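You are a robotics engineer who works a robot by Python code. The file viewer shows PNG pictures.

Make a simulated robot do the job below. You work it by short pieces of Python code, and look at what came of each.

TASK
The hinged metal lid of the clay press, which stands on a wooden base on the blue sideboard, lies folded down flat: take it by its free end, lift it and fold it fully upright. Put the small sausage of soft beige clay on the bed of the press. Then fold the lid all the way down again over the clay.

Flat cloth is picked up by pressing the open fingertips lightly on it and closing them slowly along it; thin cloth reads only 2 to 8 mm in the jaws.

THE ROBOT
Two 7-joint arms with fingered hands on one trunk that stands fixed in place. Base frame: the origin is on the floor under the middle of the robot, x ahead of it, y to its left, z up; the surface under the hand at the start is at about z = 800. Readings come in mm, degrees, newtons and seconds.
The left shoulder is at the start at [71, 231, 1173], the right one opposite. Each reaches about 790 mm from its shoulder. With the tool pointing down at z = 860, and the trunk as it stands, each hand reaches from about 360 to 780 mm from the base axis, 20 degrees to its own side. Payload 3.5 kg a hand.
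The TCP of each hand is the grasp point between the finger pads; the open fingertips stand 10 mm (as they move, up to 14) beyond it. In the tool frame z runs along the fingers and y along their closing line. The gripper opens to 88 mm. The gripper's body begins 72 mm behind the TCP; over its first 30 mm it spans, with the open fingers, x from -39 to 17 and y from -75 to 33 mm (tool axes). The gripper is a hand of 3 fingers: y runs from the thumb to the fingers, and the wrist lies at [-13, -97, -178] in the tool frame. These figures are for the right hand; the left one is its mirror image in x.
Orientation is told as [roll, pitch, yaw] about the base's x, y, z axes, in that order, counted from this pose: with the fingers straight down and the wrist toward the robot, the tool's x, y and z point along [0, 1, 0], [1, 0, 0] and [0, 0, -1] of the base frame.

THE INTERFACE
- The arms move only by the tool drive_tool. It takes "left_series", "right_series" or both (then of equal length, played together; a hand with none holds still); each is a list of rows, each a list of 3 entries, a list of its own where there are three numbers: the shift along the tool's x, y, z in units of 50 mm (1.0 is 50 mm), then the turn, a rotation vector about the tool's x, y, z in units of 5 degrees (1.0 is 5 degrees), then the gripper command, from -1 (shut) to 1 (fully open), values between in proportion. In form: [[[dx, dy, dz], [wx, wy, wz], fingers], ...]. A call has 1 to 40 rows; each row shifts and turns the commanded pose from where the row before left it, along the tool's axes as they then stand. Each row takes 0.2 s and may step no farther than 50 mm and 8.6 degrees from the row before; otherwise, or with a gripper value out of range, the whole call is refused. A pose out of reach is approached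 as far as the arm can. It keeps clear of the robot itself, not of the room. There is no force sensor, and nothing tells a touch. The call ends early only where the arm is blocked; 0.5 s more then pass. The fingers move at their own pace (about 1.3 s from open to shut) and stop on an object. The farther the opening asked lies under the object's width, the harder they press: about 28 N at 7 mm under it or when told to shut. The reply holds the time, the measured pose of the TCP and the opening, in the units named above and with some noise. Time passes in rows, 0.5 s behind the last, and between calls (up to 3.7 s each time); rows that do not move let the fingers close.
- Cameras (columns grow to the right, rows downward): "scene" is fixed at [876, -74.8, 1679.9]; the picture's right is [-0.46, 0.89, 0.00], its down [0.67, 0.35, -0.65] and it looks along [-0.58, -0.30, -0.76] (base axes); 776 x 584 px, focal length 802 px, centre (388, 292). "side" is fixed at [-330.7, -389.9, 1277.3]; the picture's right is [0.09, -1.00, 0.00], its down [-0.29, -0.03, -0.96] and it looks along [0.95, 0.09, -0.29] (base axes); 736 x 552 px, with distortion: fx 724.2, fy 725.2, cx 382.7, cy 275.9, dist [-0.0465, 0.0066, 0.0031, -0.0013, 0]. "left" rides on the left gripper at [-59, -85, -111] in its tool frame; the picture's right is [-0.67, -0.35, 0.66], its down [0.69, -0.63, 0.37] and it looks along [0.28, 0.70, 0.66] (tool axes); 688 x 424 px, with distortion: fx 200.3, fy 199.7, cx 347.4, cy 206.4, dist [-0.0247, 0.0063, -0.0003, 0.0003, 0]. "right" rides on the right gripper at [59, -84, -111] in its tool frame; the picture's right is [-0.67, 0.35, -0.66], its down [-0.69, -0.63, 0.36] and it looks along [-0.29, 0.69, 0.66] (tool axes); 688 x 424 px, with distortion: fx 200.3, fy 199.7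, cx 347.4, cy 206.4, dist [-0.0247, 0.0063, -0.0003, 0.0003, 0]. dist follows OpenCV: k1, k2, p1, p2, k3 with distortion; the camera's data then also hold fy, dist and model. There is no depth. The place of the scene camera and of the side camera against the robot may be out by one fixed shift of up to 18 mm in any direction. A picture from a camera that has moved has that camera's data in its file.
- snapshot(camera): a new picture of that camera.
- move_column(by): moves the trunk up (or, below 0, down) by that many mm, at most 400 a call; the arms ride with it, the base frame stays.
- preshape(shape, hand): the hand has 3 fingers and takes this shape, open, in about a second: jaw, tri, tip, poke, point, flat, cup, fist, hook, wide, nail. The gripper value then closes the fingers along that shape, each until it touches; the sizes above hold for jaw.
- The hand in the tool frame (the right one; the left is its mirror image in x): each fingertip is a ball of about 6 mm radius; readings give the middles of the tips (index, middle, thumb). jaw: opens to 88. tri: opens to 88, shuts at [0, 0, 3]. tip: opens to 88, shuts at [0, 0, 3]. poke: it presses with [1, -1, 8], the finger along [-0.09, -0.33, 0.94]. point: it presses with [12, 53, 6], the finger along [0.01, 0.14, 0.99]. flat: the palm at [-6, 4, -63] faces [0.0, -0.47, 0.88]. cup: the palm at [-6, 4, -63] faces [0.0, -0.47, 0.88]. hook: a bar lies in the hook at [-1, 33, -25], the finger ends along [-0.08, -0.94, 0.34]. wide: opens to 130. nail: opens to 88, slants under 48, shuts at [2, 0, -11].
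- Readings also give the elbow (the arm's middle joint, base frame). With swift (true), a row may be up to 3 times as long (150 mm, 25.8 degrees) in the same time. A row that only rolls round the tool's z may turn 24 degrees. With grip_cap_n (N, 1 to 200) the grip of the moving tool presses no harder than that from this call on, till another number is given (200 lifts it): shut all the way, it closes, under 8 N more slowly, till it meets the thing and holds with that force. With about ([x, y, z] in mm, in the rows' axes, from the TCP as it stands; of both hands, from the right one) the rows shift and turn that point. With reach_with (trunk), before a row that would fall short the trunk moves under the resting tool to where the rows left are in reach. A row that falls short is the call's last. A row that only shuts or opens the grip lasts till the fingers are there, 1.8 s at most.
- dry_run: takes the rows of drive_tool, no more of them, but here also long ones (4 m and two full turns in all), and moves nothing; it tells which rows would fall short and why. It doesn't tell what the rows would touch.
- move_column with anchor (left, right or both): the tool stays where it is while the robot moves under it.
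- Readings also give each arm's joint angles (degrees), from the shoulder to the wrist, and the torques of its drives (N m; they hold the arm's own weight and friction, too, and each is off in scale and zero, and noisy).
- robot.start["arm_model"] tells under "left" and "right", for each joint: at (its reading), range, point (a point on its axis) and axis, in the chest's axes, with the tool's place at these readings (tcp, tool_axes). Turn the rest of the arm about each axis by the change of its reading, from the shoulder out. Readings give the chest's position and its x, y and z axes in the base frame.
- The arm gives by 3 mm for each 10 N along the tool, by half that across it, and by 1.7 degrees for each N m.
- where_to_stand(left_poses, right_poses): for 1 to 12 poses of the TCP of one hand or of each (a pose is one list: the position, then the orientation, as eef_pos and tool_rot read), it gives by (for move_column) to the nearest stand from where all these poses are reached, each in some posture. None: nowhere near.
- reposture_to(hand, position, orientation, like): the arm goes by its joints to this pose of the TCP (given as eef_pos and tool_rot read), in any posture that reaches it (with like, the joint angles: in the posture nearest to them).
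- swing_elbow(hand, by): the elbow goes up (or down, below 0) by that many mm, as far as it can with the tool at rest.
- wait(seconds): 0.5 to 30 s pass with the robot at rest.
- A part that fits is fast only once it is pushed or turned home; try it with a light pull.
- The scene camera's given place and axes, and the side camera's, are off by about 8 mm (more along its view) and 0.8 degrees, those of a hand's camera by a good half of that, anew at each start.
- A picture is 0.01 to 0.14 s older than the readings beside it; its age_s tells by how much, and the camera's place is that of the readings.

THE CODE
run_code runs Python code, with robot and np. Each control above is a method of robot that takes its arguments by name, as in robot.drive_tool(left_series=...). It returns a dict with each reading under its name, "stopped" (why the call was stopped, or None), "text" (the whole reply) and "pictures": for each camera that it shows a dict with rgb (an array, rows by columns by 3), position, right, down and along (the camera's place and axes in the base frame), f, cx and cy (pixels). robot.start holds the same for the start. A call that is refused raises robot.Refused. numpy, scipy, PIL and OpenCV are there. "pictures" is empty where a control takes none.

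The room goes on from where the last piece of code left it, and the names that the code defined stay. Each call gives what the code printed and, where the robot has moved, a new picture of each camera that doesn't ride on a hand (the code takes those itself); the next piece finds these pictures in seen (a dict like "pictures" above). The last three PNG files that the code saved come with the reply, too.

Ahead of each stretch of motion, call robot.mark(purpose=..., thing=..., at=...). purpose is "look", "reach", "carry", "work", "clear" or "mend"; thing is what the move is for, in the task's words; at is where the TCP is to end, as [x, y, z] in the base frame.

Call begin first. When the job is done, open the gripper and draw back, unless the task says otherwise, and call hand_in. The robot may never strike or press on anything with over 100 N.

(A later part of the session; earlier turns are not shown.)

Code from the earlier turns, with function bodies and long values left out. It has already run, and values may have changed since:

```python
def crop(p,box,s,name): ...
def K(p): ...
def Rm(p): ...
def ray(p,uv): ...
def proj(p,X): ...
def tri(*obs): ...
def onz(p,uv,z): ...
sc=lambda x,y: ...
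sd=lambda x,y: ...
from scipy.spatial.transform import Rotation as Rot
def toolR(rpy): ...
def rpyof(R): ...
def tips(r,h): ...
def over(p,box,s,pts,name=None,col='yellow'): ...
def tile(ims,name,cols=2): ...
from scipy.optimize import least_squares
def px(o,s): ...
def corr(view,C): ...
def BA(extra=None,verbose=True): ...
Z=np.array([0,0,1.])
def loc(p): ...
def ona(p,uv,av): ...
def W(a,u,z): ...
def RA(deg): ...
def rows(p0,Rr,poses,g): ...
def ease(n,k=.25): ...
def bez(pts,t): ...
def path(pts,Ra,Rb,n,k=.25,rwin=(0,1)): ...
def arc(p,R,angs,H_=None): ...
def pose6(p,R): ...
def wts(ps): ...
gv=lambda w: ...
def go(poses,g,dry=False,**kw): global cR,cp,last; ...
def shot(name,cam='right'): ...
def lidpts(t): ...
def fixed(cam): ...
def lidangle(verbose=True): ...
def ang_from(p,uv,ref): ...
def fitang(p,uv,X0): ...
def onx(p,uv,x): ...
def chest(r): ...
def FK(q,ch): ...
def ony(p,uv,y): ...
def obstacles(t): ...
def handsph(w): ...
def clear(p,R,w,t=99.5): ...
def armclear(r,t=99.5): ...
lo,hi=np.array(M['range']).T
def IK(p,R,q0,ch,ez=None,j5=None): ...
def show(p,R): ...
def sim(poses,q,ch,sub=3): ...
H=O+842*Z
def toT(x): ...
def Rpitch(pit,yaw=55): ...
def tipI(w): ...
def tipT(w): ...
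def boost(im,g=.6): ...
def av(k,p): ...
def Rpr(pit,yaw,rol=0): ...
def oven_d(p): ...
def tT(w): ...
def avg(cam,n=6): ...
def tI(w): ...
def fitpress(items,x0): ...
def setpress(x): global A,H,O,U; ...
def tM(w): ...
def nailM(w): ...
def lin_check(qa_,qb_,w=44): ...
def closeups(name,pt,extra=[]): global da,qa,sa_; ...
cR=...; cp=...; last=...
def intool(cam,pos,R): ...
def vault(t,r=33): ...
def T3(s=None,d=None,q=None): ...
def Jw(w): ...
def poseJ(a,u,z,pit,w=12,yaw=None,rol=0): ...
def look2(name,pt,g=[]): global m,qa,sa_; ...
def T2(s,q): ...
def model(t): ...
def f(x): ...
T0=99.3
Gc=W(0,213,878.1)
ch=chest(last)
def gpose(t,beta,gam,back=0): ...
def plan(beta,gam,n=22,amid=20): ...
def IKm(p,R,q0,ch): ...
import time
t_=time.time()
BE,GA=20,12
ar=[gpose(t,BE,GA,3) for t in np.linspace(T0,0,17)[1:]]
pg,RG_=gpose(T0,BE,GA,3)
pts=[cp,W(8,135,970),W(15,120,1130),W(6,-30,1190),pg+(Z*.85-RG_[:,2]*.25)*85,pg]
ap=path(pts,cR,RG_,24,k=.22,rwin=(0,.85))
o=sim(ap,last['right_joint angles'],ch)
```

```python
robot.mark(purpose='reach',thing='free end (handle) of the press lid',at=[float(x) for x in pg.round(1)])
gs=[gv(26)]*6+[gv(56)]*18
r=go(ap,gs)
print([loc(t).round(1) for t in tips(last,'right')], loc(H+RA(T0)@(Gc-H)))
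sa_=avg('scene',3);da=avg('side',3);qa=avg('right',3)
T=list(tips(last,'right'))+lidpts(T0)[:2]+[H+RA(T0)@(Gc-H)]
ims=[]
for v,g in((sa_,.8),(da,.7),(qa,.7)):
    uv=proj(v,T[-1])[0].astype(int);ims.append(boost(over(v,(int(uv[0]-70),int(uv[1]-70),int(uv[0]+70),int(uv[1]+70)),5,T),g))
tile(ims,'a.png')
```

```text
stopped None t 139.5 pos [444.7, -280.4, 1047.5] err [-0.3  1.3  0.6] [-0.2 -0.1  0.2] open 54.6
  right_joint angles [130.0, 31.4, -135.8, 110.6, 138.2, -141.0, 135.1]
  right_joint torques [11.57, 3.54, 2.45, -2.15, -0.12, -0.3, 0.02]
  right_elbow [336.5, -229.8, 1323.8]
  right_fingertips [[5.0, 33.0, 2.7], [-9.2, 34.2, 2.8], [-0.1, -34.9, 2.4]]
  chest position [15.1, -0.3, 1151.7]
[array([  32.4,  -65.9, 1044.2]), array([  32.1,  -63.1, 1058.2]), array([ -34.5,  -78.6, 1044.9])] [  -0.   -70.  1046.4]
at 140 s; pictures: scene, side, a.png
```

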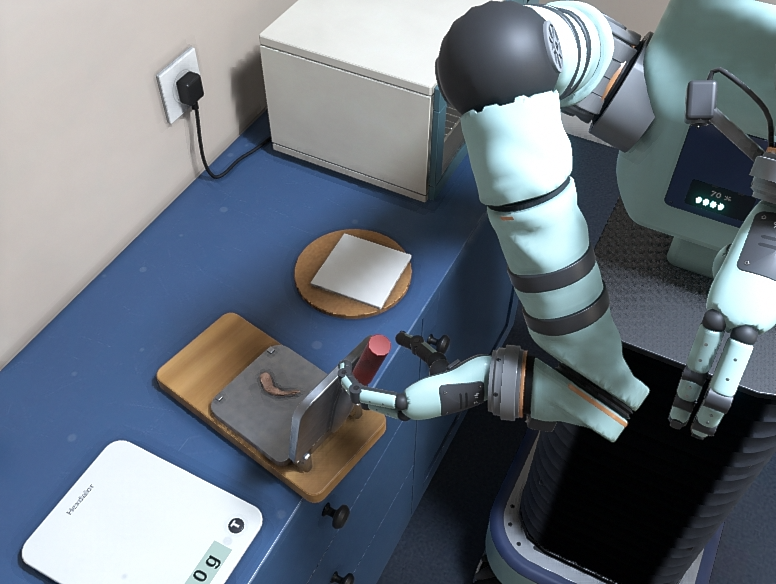

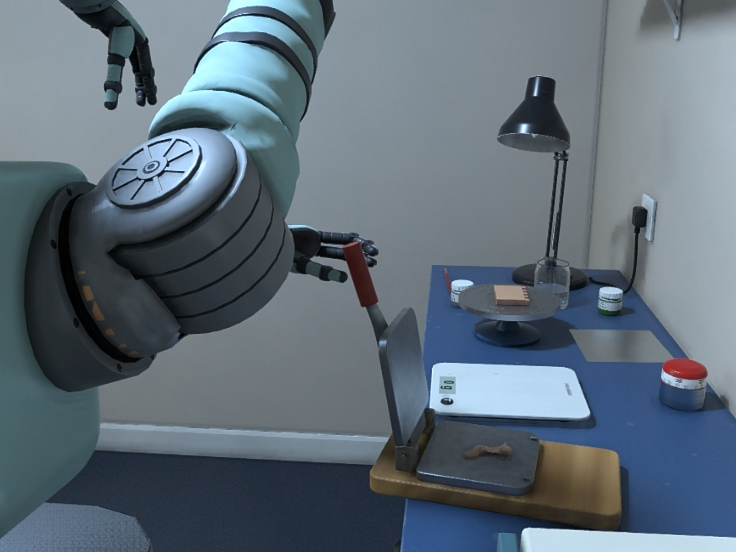

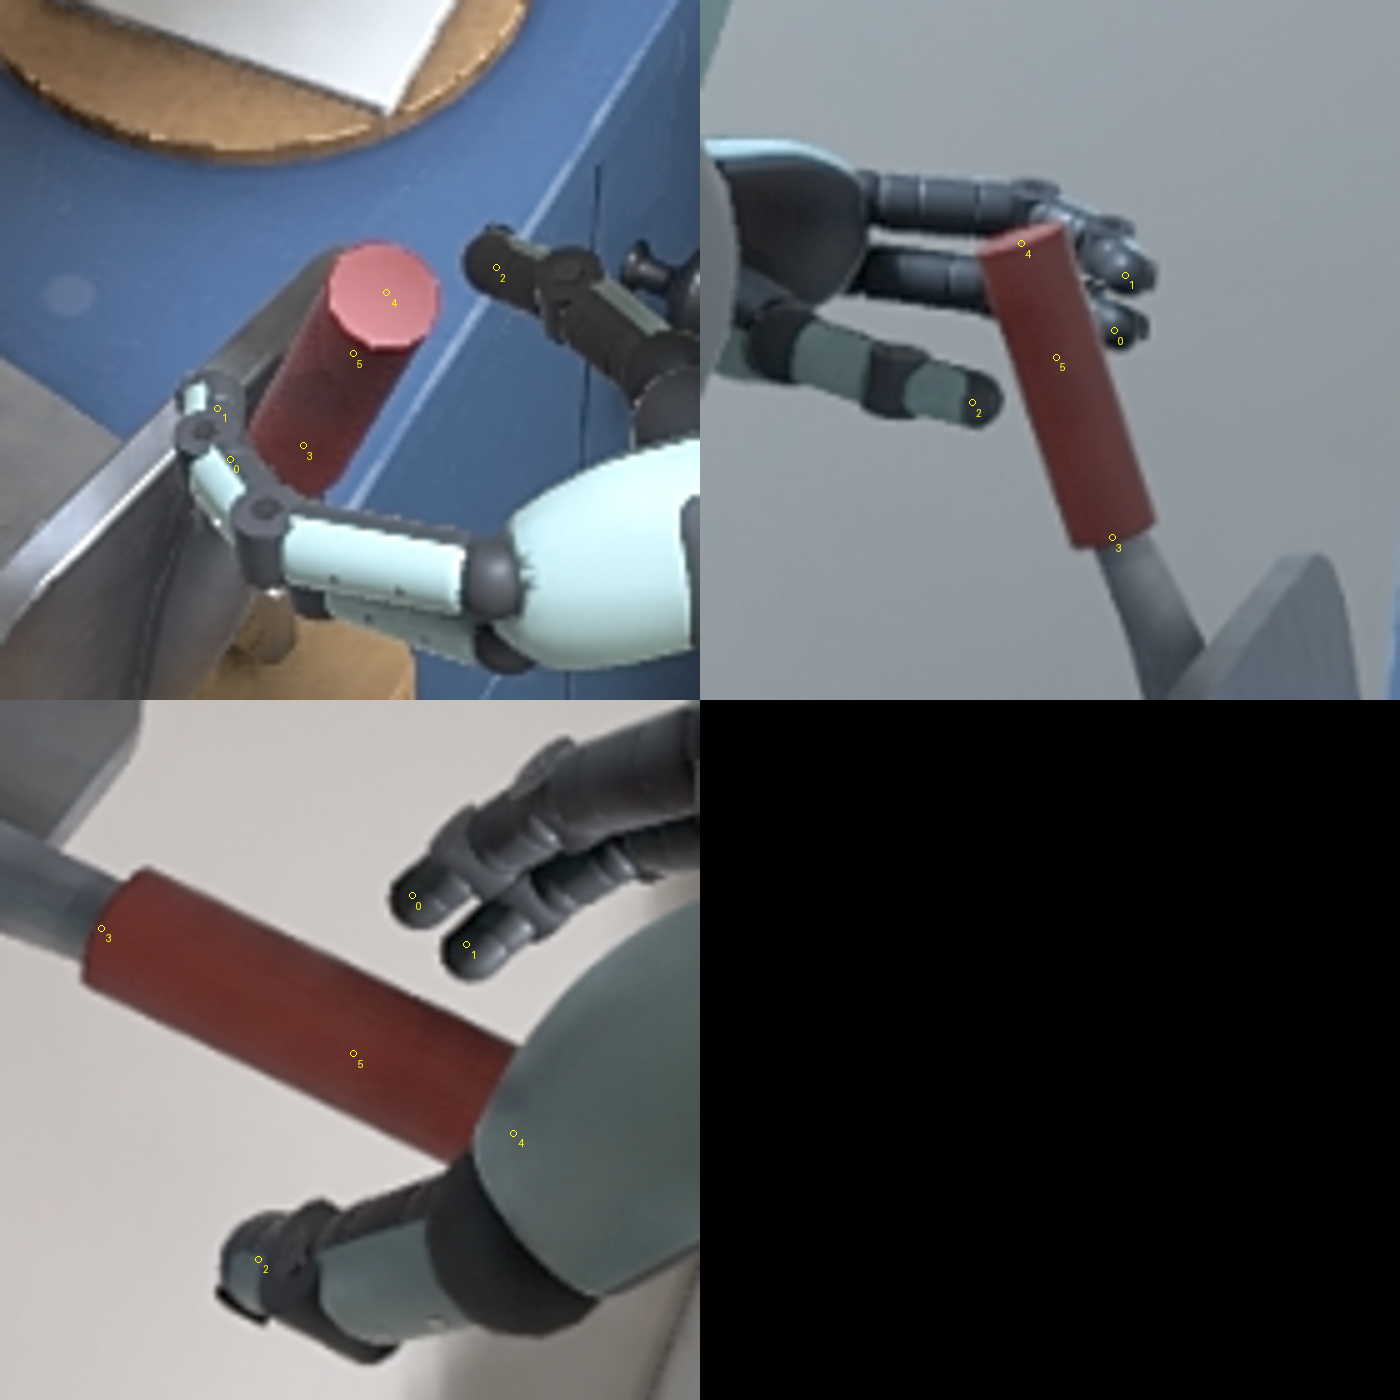

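```python
r=go([(cp+cR[:,2]*1.0,cR)],-1,grip_cap_n=25)
print('opening',r['right_opening'])
if 15<r['right_opening']<27:
    pG,RGr=cp.copy(),cR.copy()
    def lidpose(t): return arc(pG,RGr,[t-T0])[0]
    n=26;tt=(np.arange(n)+.5)/n;v=np.minimum(1,np.minimum(tt/.15,(1-tt)/.35+.04));s=np.cumsum(v);s/=s[-1]
    angs=T0+(5-T0)*s
    poses=[lidpose(t) for t in angs]
    robot.mark(purpose='work',thing='lid of the press, folded down over the clay',at=[float(x) for x in lidpose(0)[0].round(1)])
    r=go(poses,-1)
def lidlook(name,t):
    global sa_,da,qa
    sa_=avg('scene',3);da=avg('side',4);qa=avg('right',3)
    T=lidpts(t)+[W(-46,138.3,835.8),W(46,138.3,835.8)]
    a=boost(over(da,(385,400,635,540),6,T),.7);a.save(name)
    tile([boost(over(sa_,(140,260,400,510),3,T),.8),boost(over(qa,(180,60,500,360),3,T),.7)],'b.png')
lidlook('a.png',5)
```

```text
stopped None t 140.2 pos [445.4, -280.8, 1046.3] err [ 0.8  1.8 -0.4] [-0.2 -0.1  0.2] open 42.3
  right_joint angles [129.8, 31.5, -135.8, 110.5, 138.0, -140.9, 135.1]
  right_joint torques [12.02, 4.14, 2.21, -1.94, -0.17, -0.4, 0.01]
  right_elbow [332.1, -231.3, 1322.1]
  right_fingertips [[5.1, 26.0, 3.3], [-9.1, 26.9, 3.0], [-0.1, -27.0, 2.1]]
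  chest position [15.1, -0.3, 1151.7]
opening 42.3
at 141 s; pictures: scene, side, a.png, b.png
```

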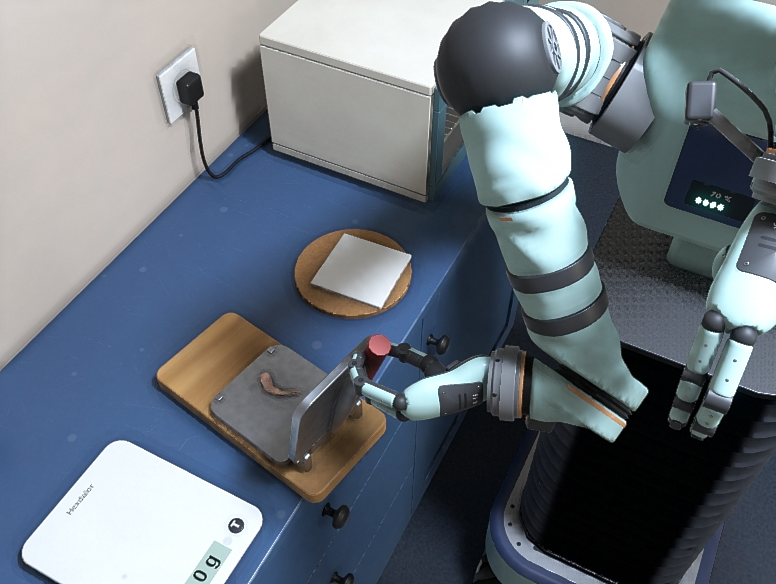

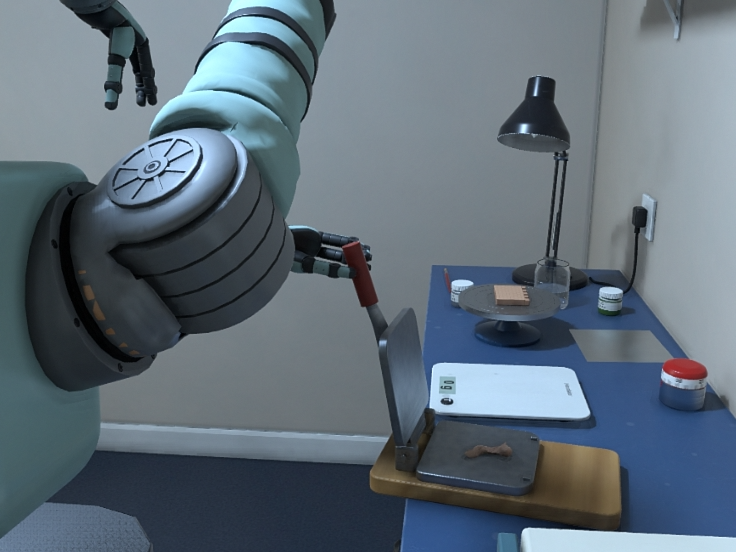

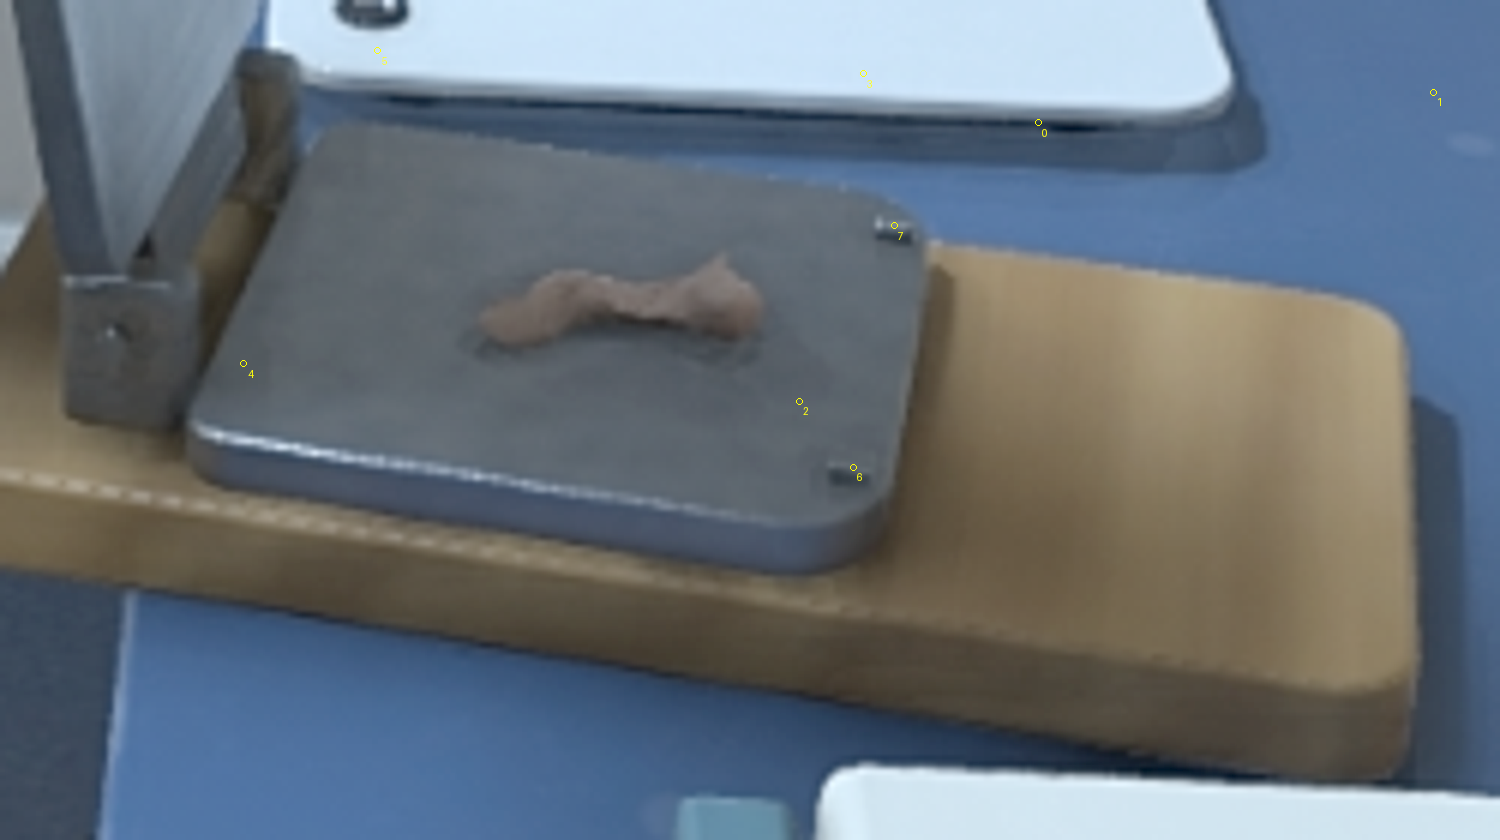

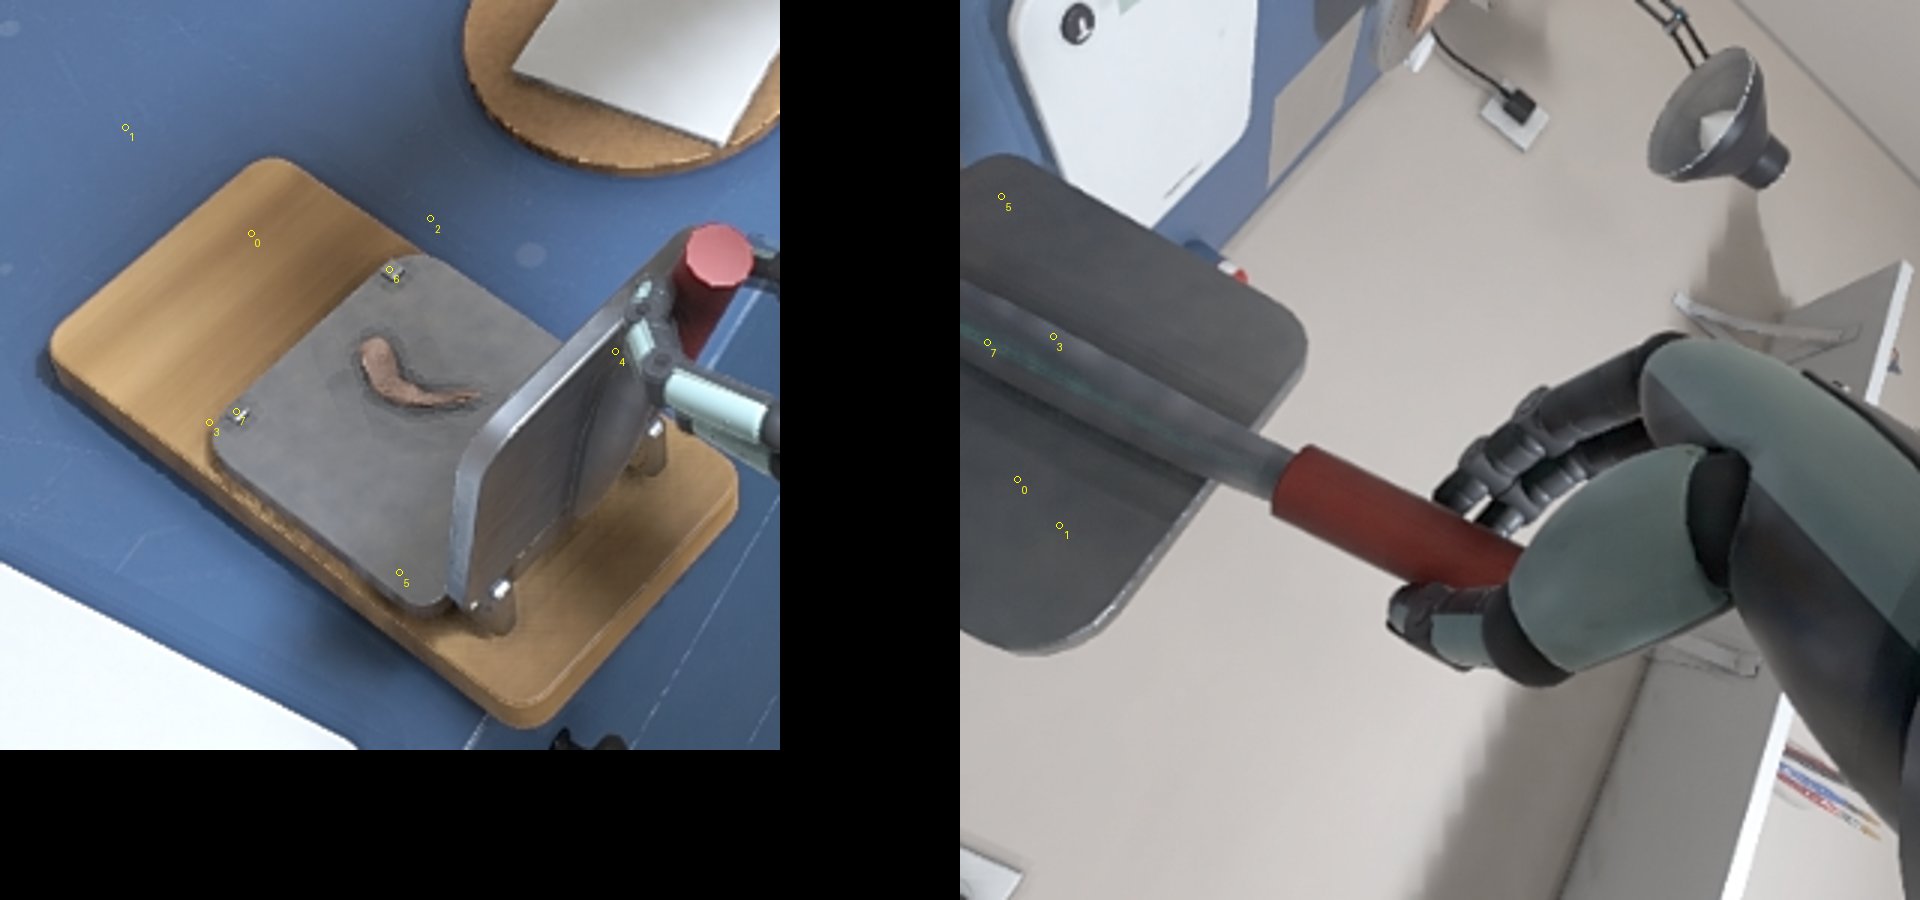

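```python
rr=robot.snapshot(camera='right');print({k:rr.get(k) for k in('t','right_opening','right_fingertips','right_eef_pos')})
op=rr.get('right_opening')
if op is not None and 15<op<27:
    pG,RGr=cp.copy(),cR.copy()
    def lidpose(t): return arc(pG,RGr,[t-T0])[0]
    n=26;tt=(np.arange(n)+.5)/n;v=np.minimum(1,np.minimum(tt/.15,(1-tt)/.35+.04));s=np.cumsum(v);s/=s[-1]
    angs=T0+(5-T0)*s
    poses=[lidpose(t) for t in angs]
    robot.mark(purpose='work',thing='lid of the press, folded down over the clay',at=[float(x) for x in lidpose(0)[0].round(1)])
    r=go(poses,-1)
    lidlook('a.png',5)
```

```text
{'t': None, 'right_opening': None, 'right_fingertips': None, 'right_eef_pos': None}
at 141 s; pictures: none, as the robot has not moved
```

```python
r=go([(cp,cR)],-1)
if 15<r['right_opening']<27:
    pG,RGr=cp.copy(),cR.copy()
    def lidpose(t): return arc(pG,RGr,[t-T0])[0]
    n=26;tt=(np.arange(n)+.5)/n;v=np.minimum(1,np.minimum(tt/.15,(1-tt)/.35+.04));s=np.cumsum(v);s/=s[-1]
    angs=T0+(5-T0)*s
    poses=[lidpose(t) for t in angs]
    robot.mark(purpose='work',thing='lid of the press, folded down over the clay',at=[float(x) for x in lidpose(0)[0].round(1)])
    r=go(poses,-1)
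    lidlook('a.png',5)
```

```text
stopped None t 141.9 pos [444.6, -282.1, 1046.5] err [-0.   0.5 -0.2] [ 0.1 -0.1  0.2] open 17.4
  right_joint angles [129.9, 31.6, -135.8, 110.7, 138.0, -140.9, 135.1]
  right_joint torques [12.03, 4.27, 2.39, -2.46, -0.51, -0.59, -0.03]
  right_elbow [332.1, -231.3, 1322.1]
  right_fingertips [[4.9, 16.5, 3.1], [-9.9, 16.0, 3.0], [-0.5, -11.4, 1.1]]
  chest position [14.8, -0.5, 1151.7]
stopped None t 147.5 pos [392.6, -559.2, 898.3] err [-1.7  0.4 -0.1] [-0.1  0.  -0.4] open 16.4
  right_joint angles [102.0, 111.5, -130.1, 92.4, 138.2, -35.6, 2.5]
  right_joint torques [5.76, 1.72, 5.68, -2.8, -0.07, 0.37, -0.06]
  right_elbow [84.3, -526.5, 1239.1]
  right_fingertips [[2.8, 15.1, 3.0], [-8.7, 14.0, 1.9], [-0.7, -12.2, 1.8]]
  chest position [14.4, -2.6, 1151.5]
at 148 s; pictures: scene, side, a.png, b.png
```

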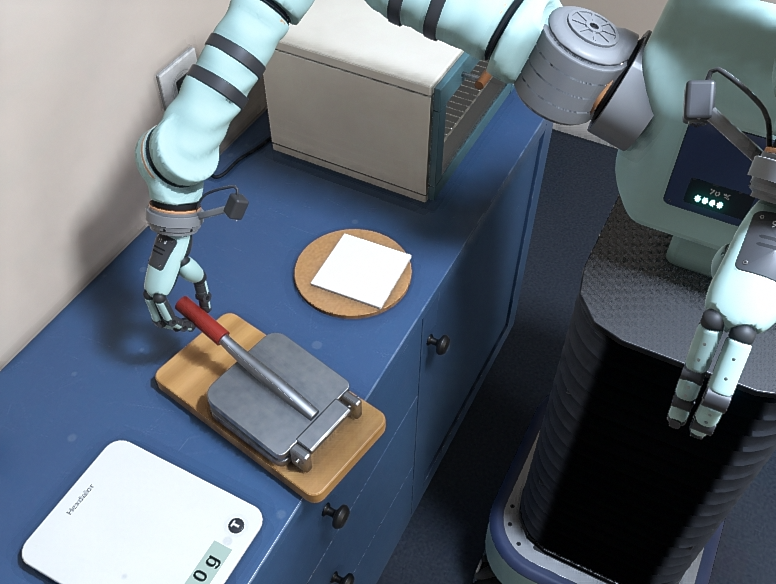

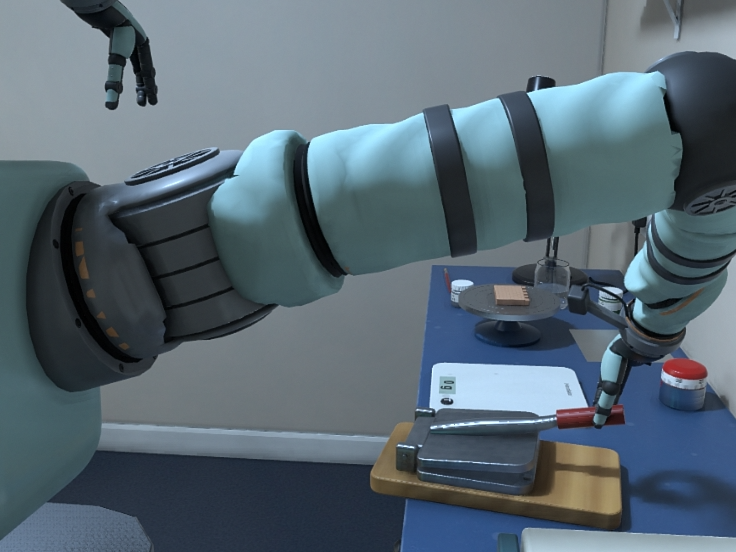

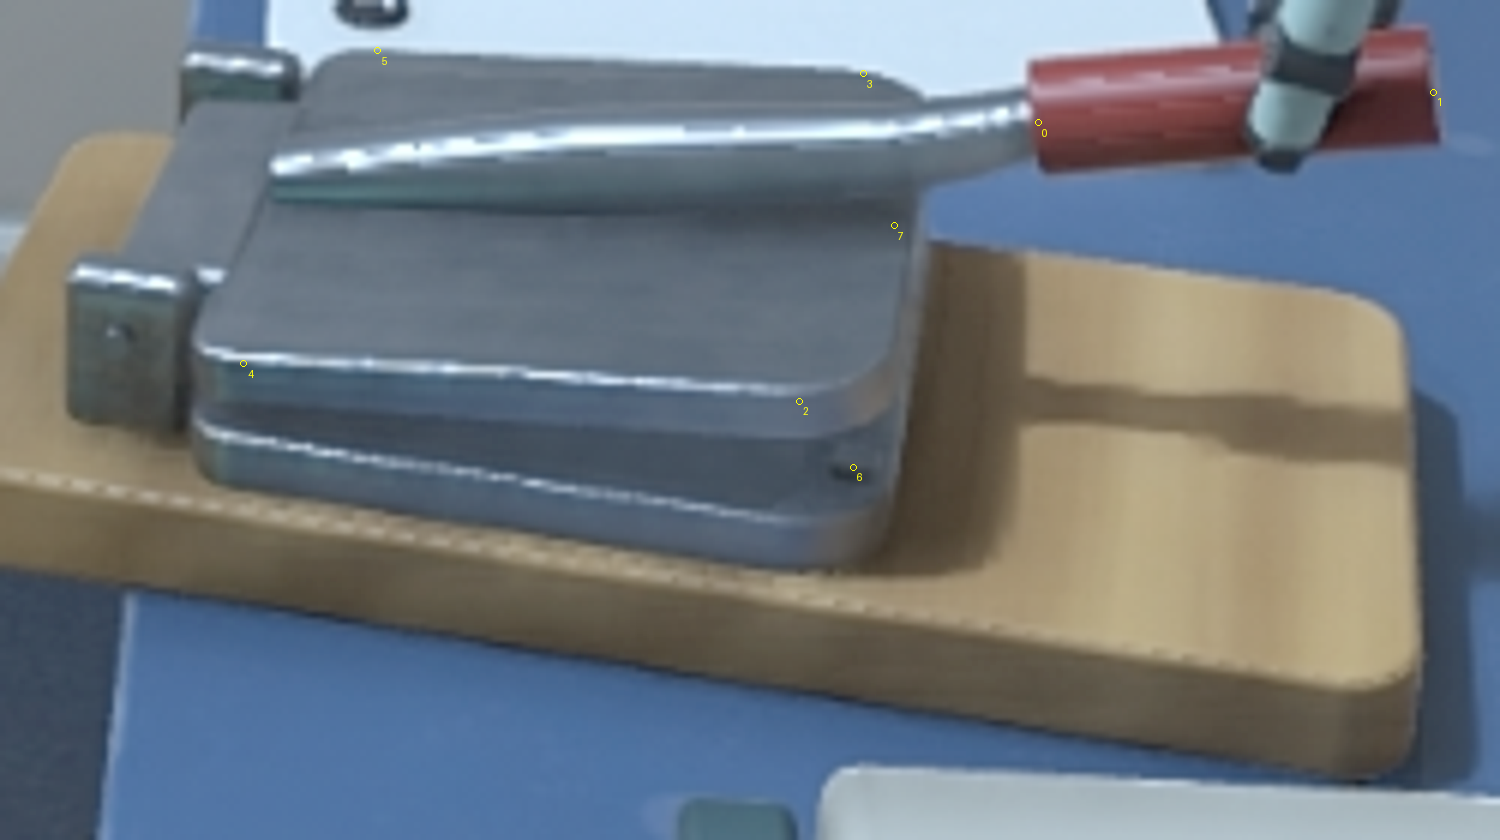

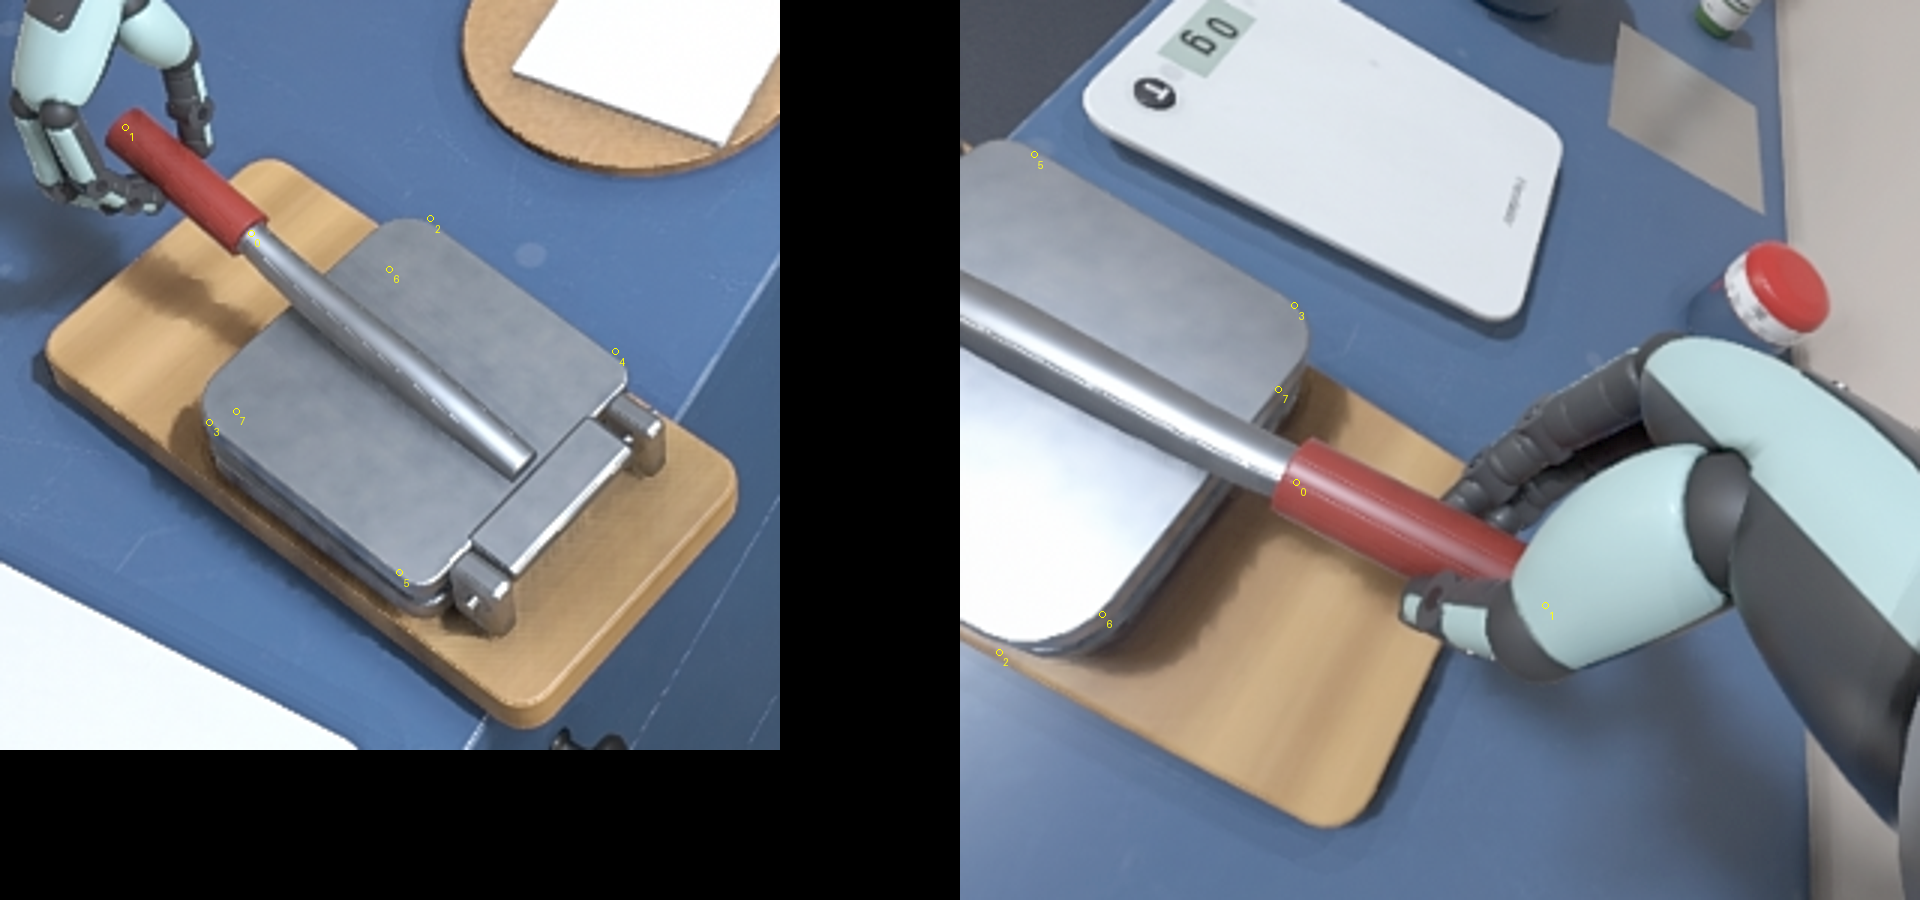

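```python
poses=[lidpose(t) for t in (4.4,3.6,2.8,2.0,1.2,.6,.1,-.2)]
r=go(poses,-1)
lidlook('a.png',0)
```

```text
stopped None t 149.6 pos [392.0, -565.7, 879.6] err [-1.5 -1.9  0.4] [-0.2 -0.3 -0.2] open 14.9
  right_joint angles [91.4, 107.9, -126.3, 86.6, 162.0, -35.4, -17.1]
  right_joint torques [5.53, 2.69, 4.55, -2.14, -0.03, 0.51, -0.15]
  right_elbow [103.8, -525.5, 1231.0]
  right_fingertips [[7.4, 15.1, 3.2], [-11.0, 11.9, 1.6], [0.1, -11.3, 2.6]]
  chest position [13.7, -2.4, 1150.7]
at 150 s; pictures: scene, side, a.png, b.png
```

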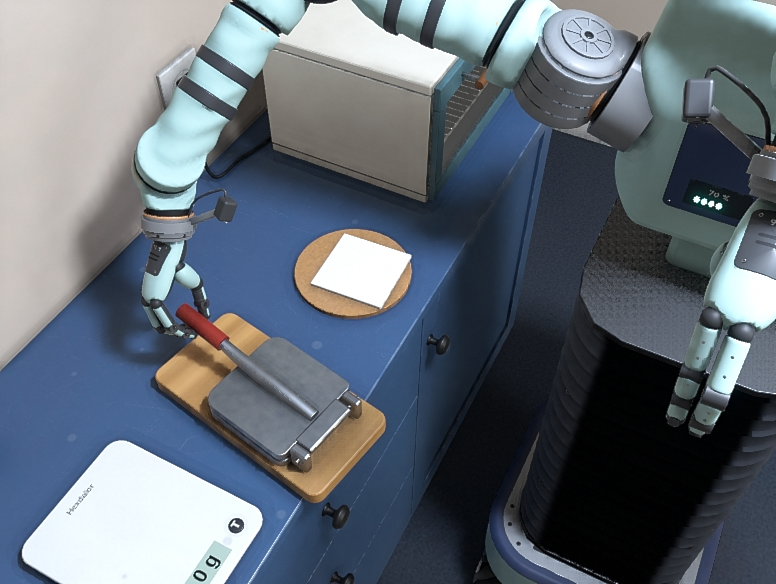

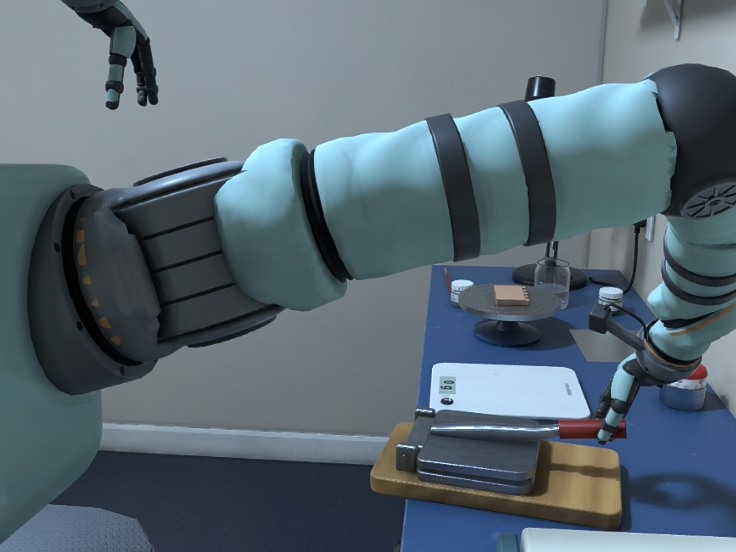

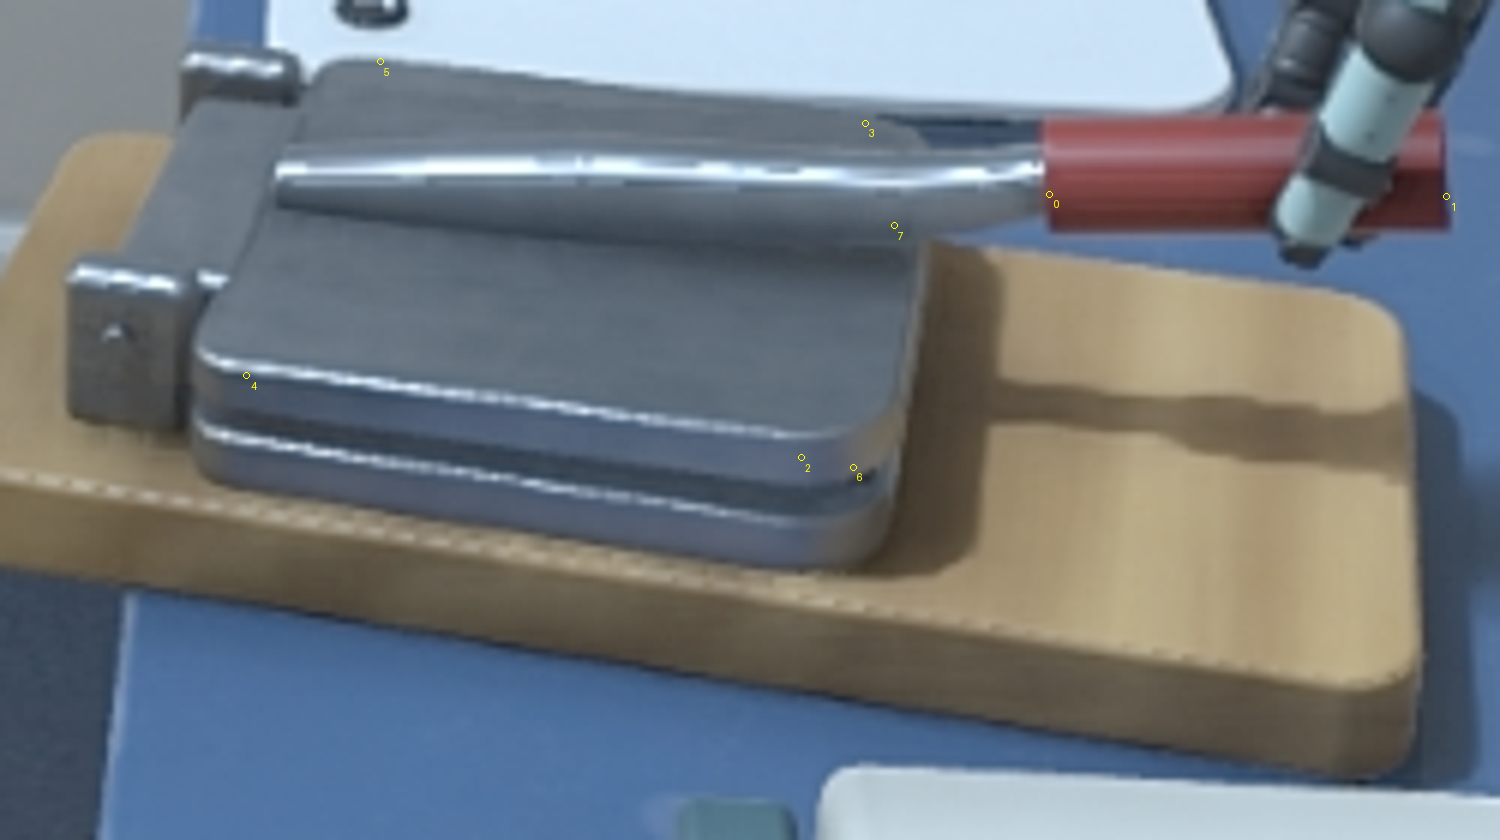

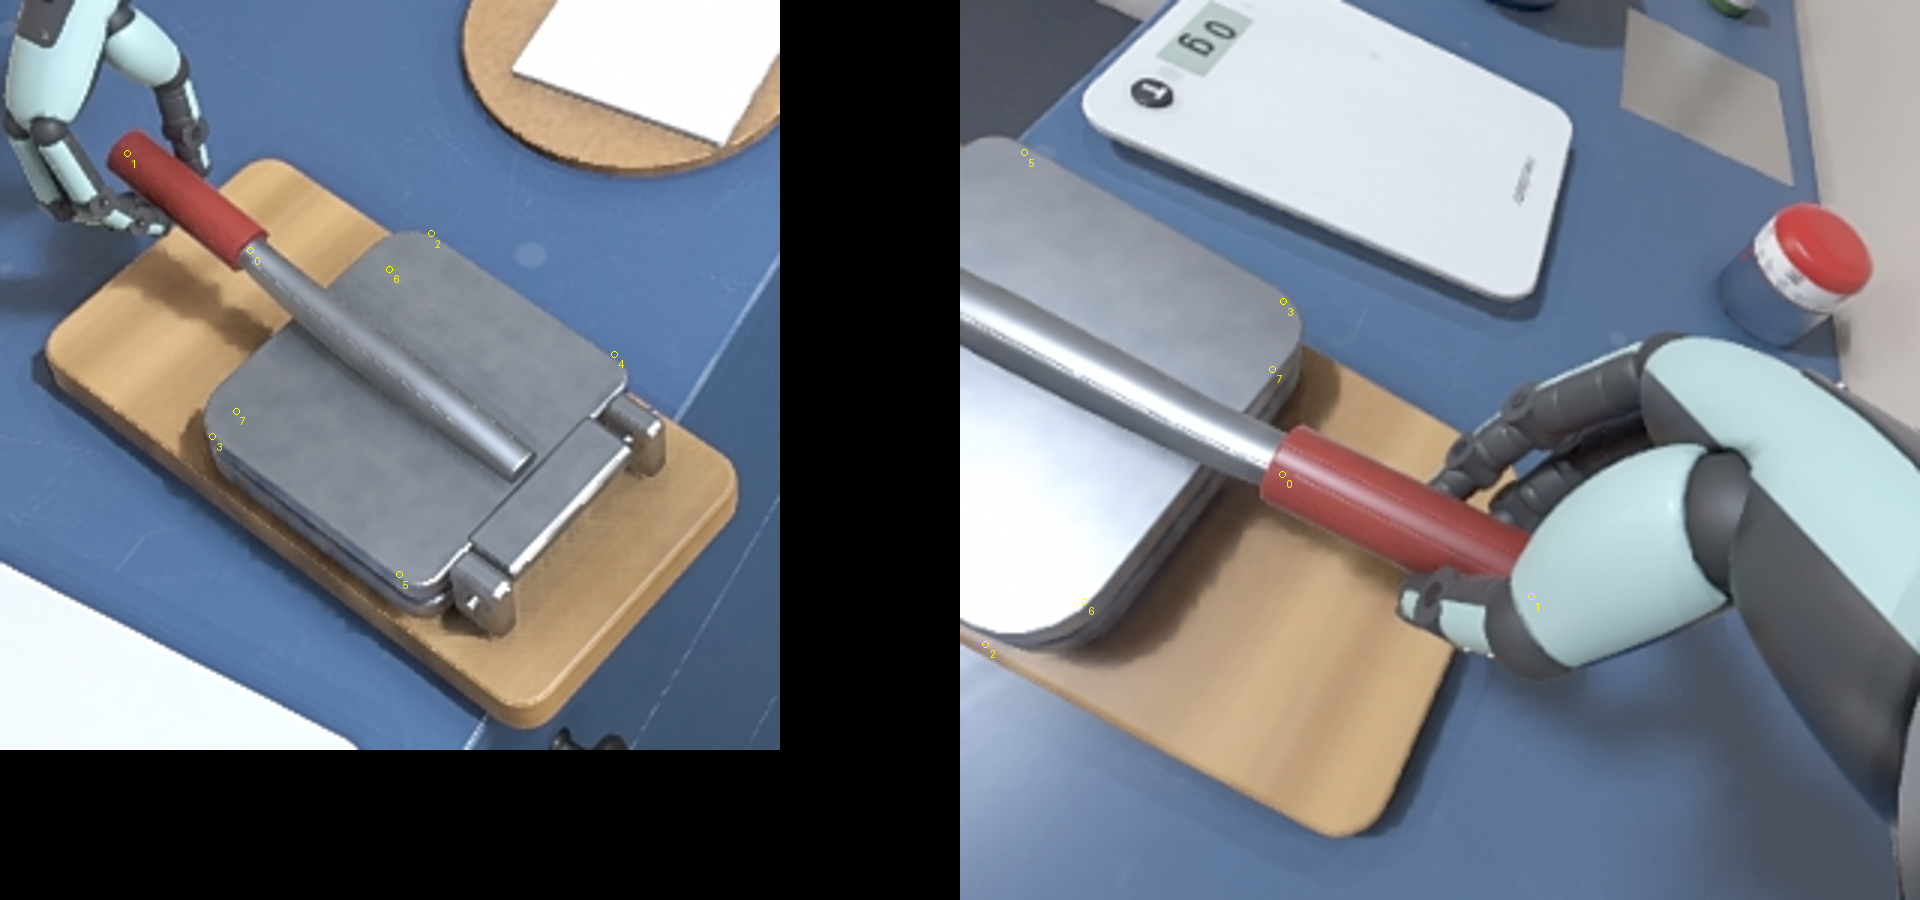

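```python
robot.mark(purpose='clear',thing='handle of the press lid',at=[float(x) for x in (cp+Z*26).round(1)])
p4=cp.copy();R4=cR.copy()
poses=[(p4,R4)]+[(p4-R4[:,2]*d,R4) for d in (3,9,17,24,28)]
r=go(poses,gv(40))
lidlook('a.png',0)
```

```text
stopped None t 152.8 pos [396.9, -574.1, 903.6] err [ 0.   0.2 -1.3] [-0.2 -0.3 -0. ] open 40.2
  right_joint angles [93.6, 109.9, -123.7, 85.3, 158.3, -41.2, -11.3]
  right_joint torques [5.04, 2.9, 4.75, -1.9, 0.22, 0.16, 0.05]
  right_elbow [92.7, -528.9, 1233.7]
  right_fingertips [[4.9, 26.3, 3.0], [-8.8, 25.4, 2.8], [0.2, -27.6, 1.4]]
  chest position [13.7, -3.4, 1150.7]
at 153 s; pictures: scene, side, a.png, b.png
```

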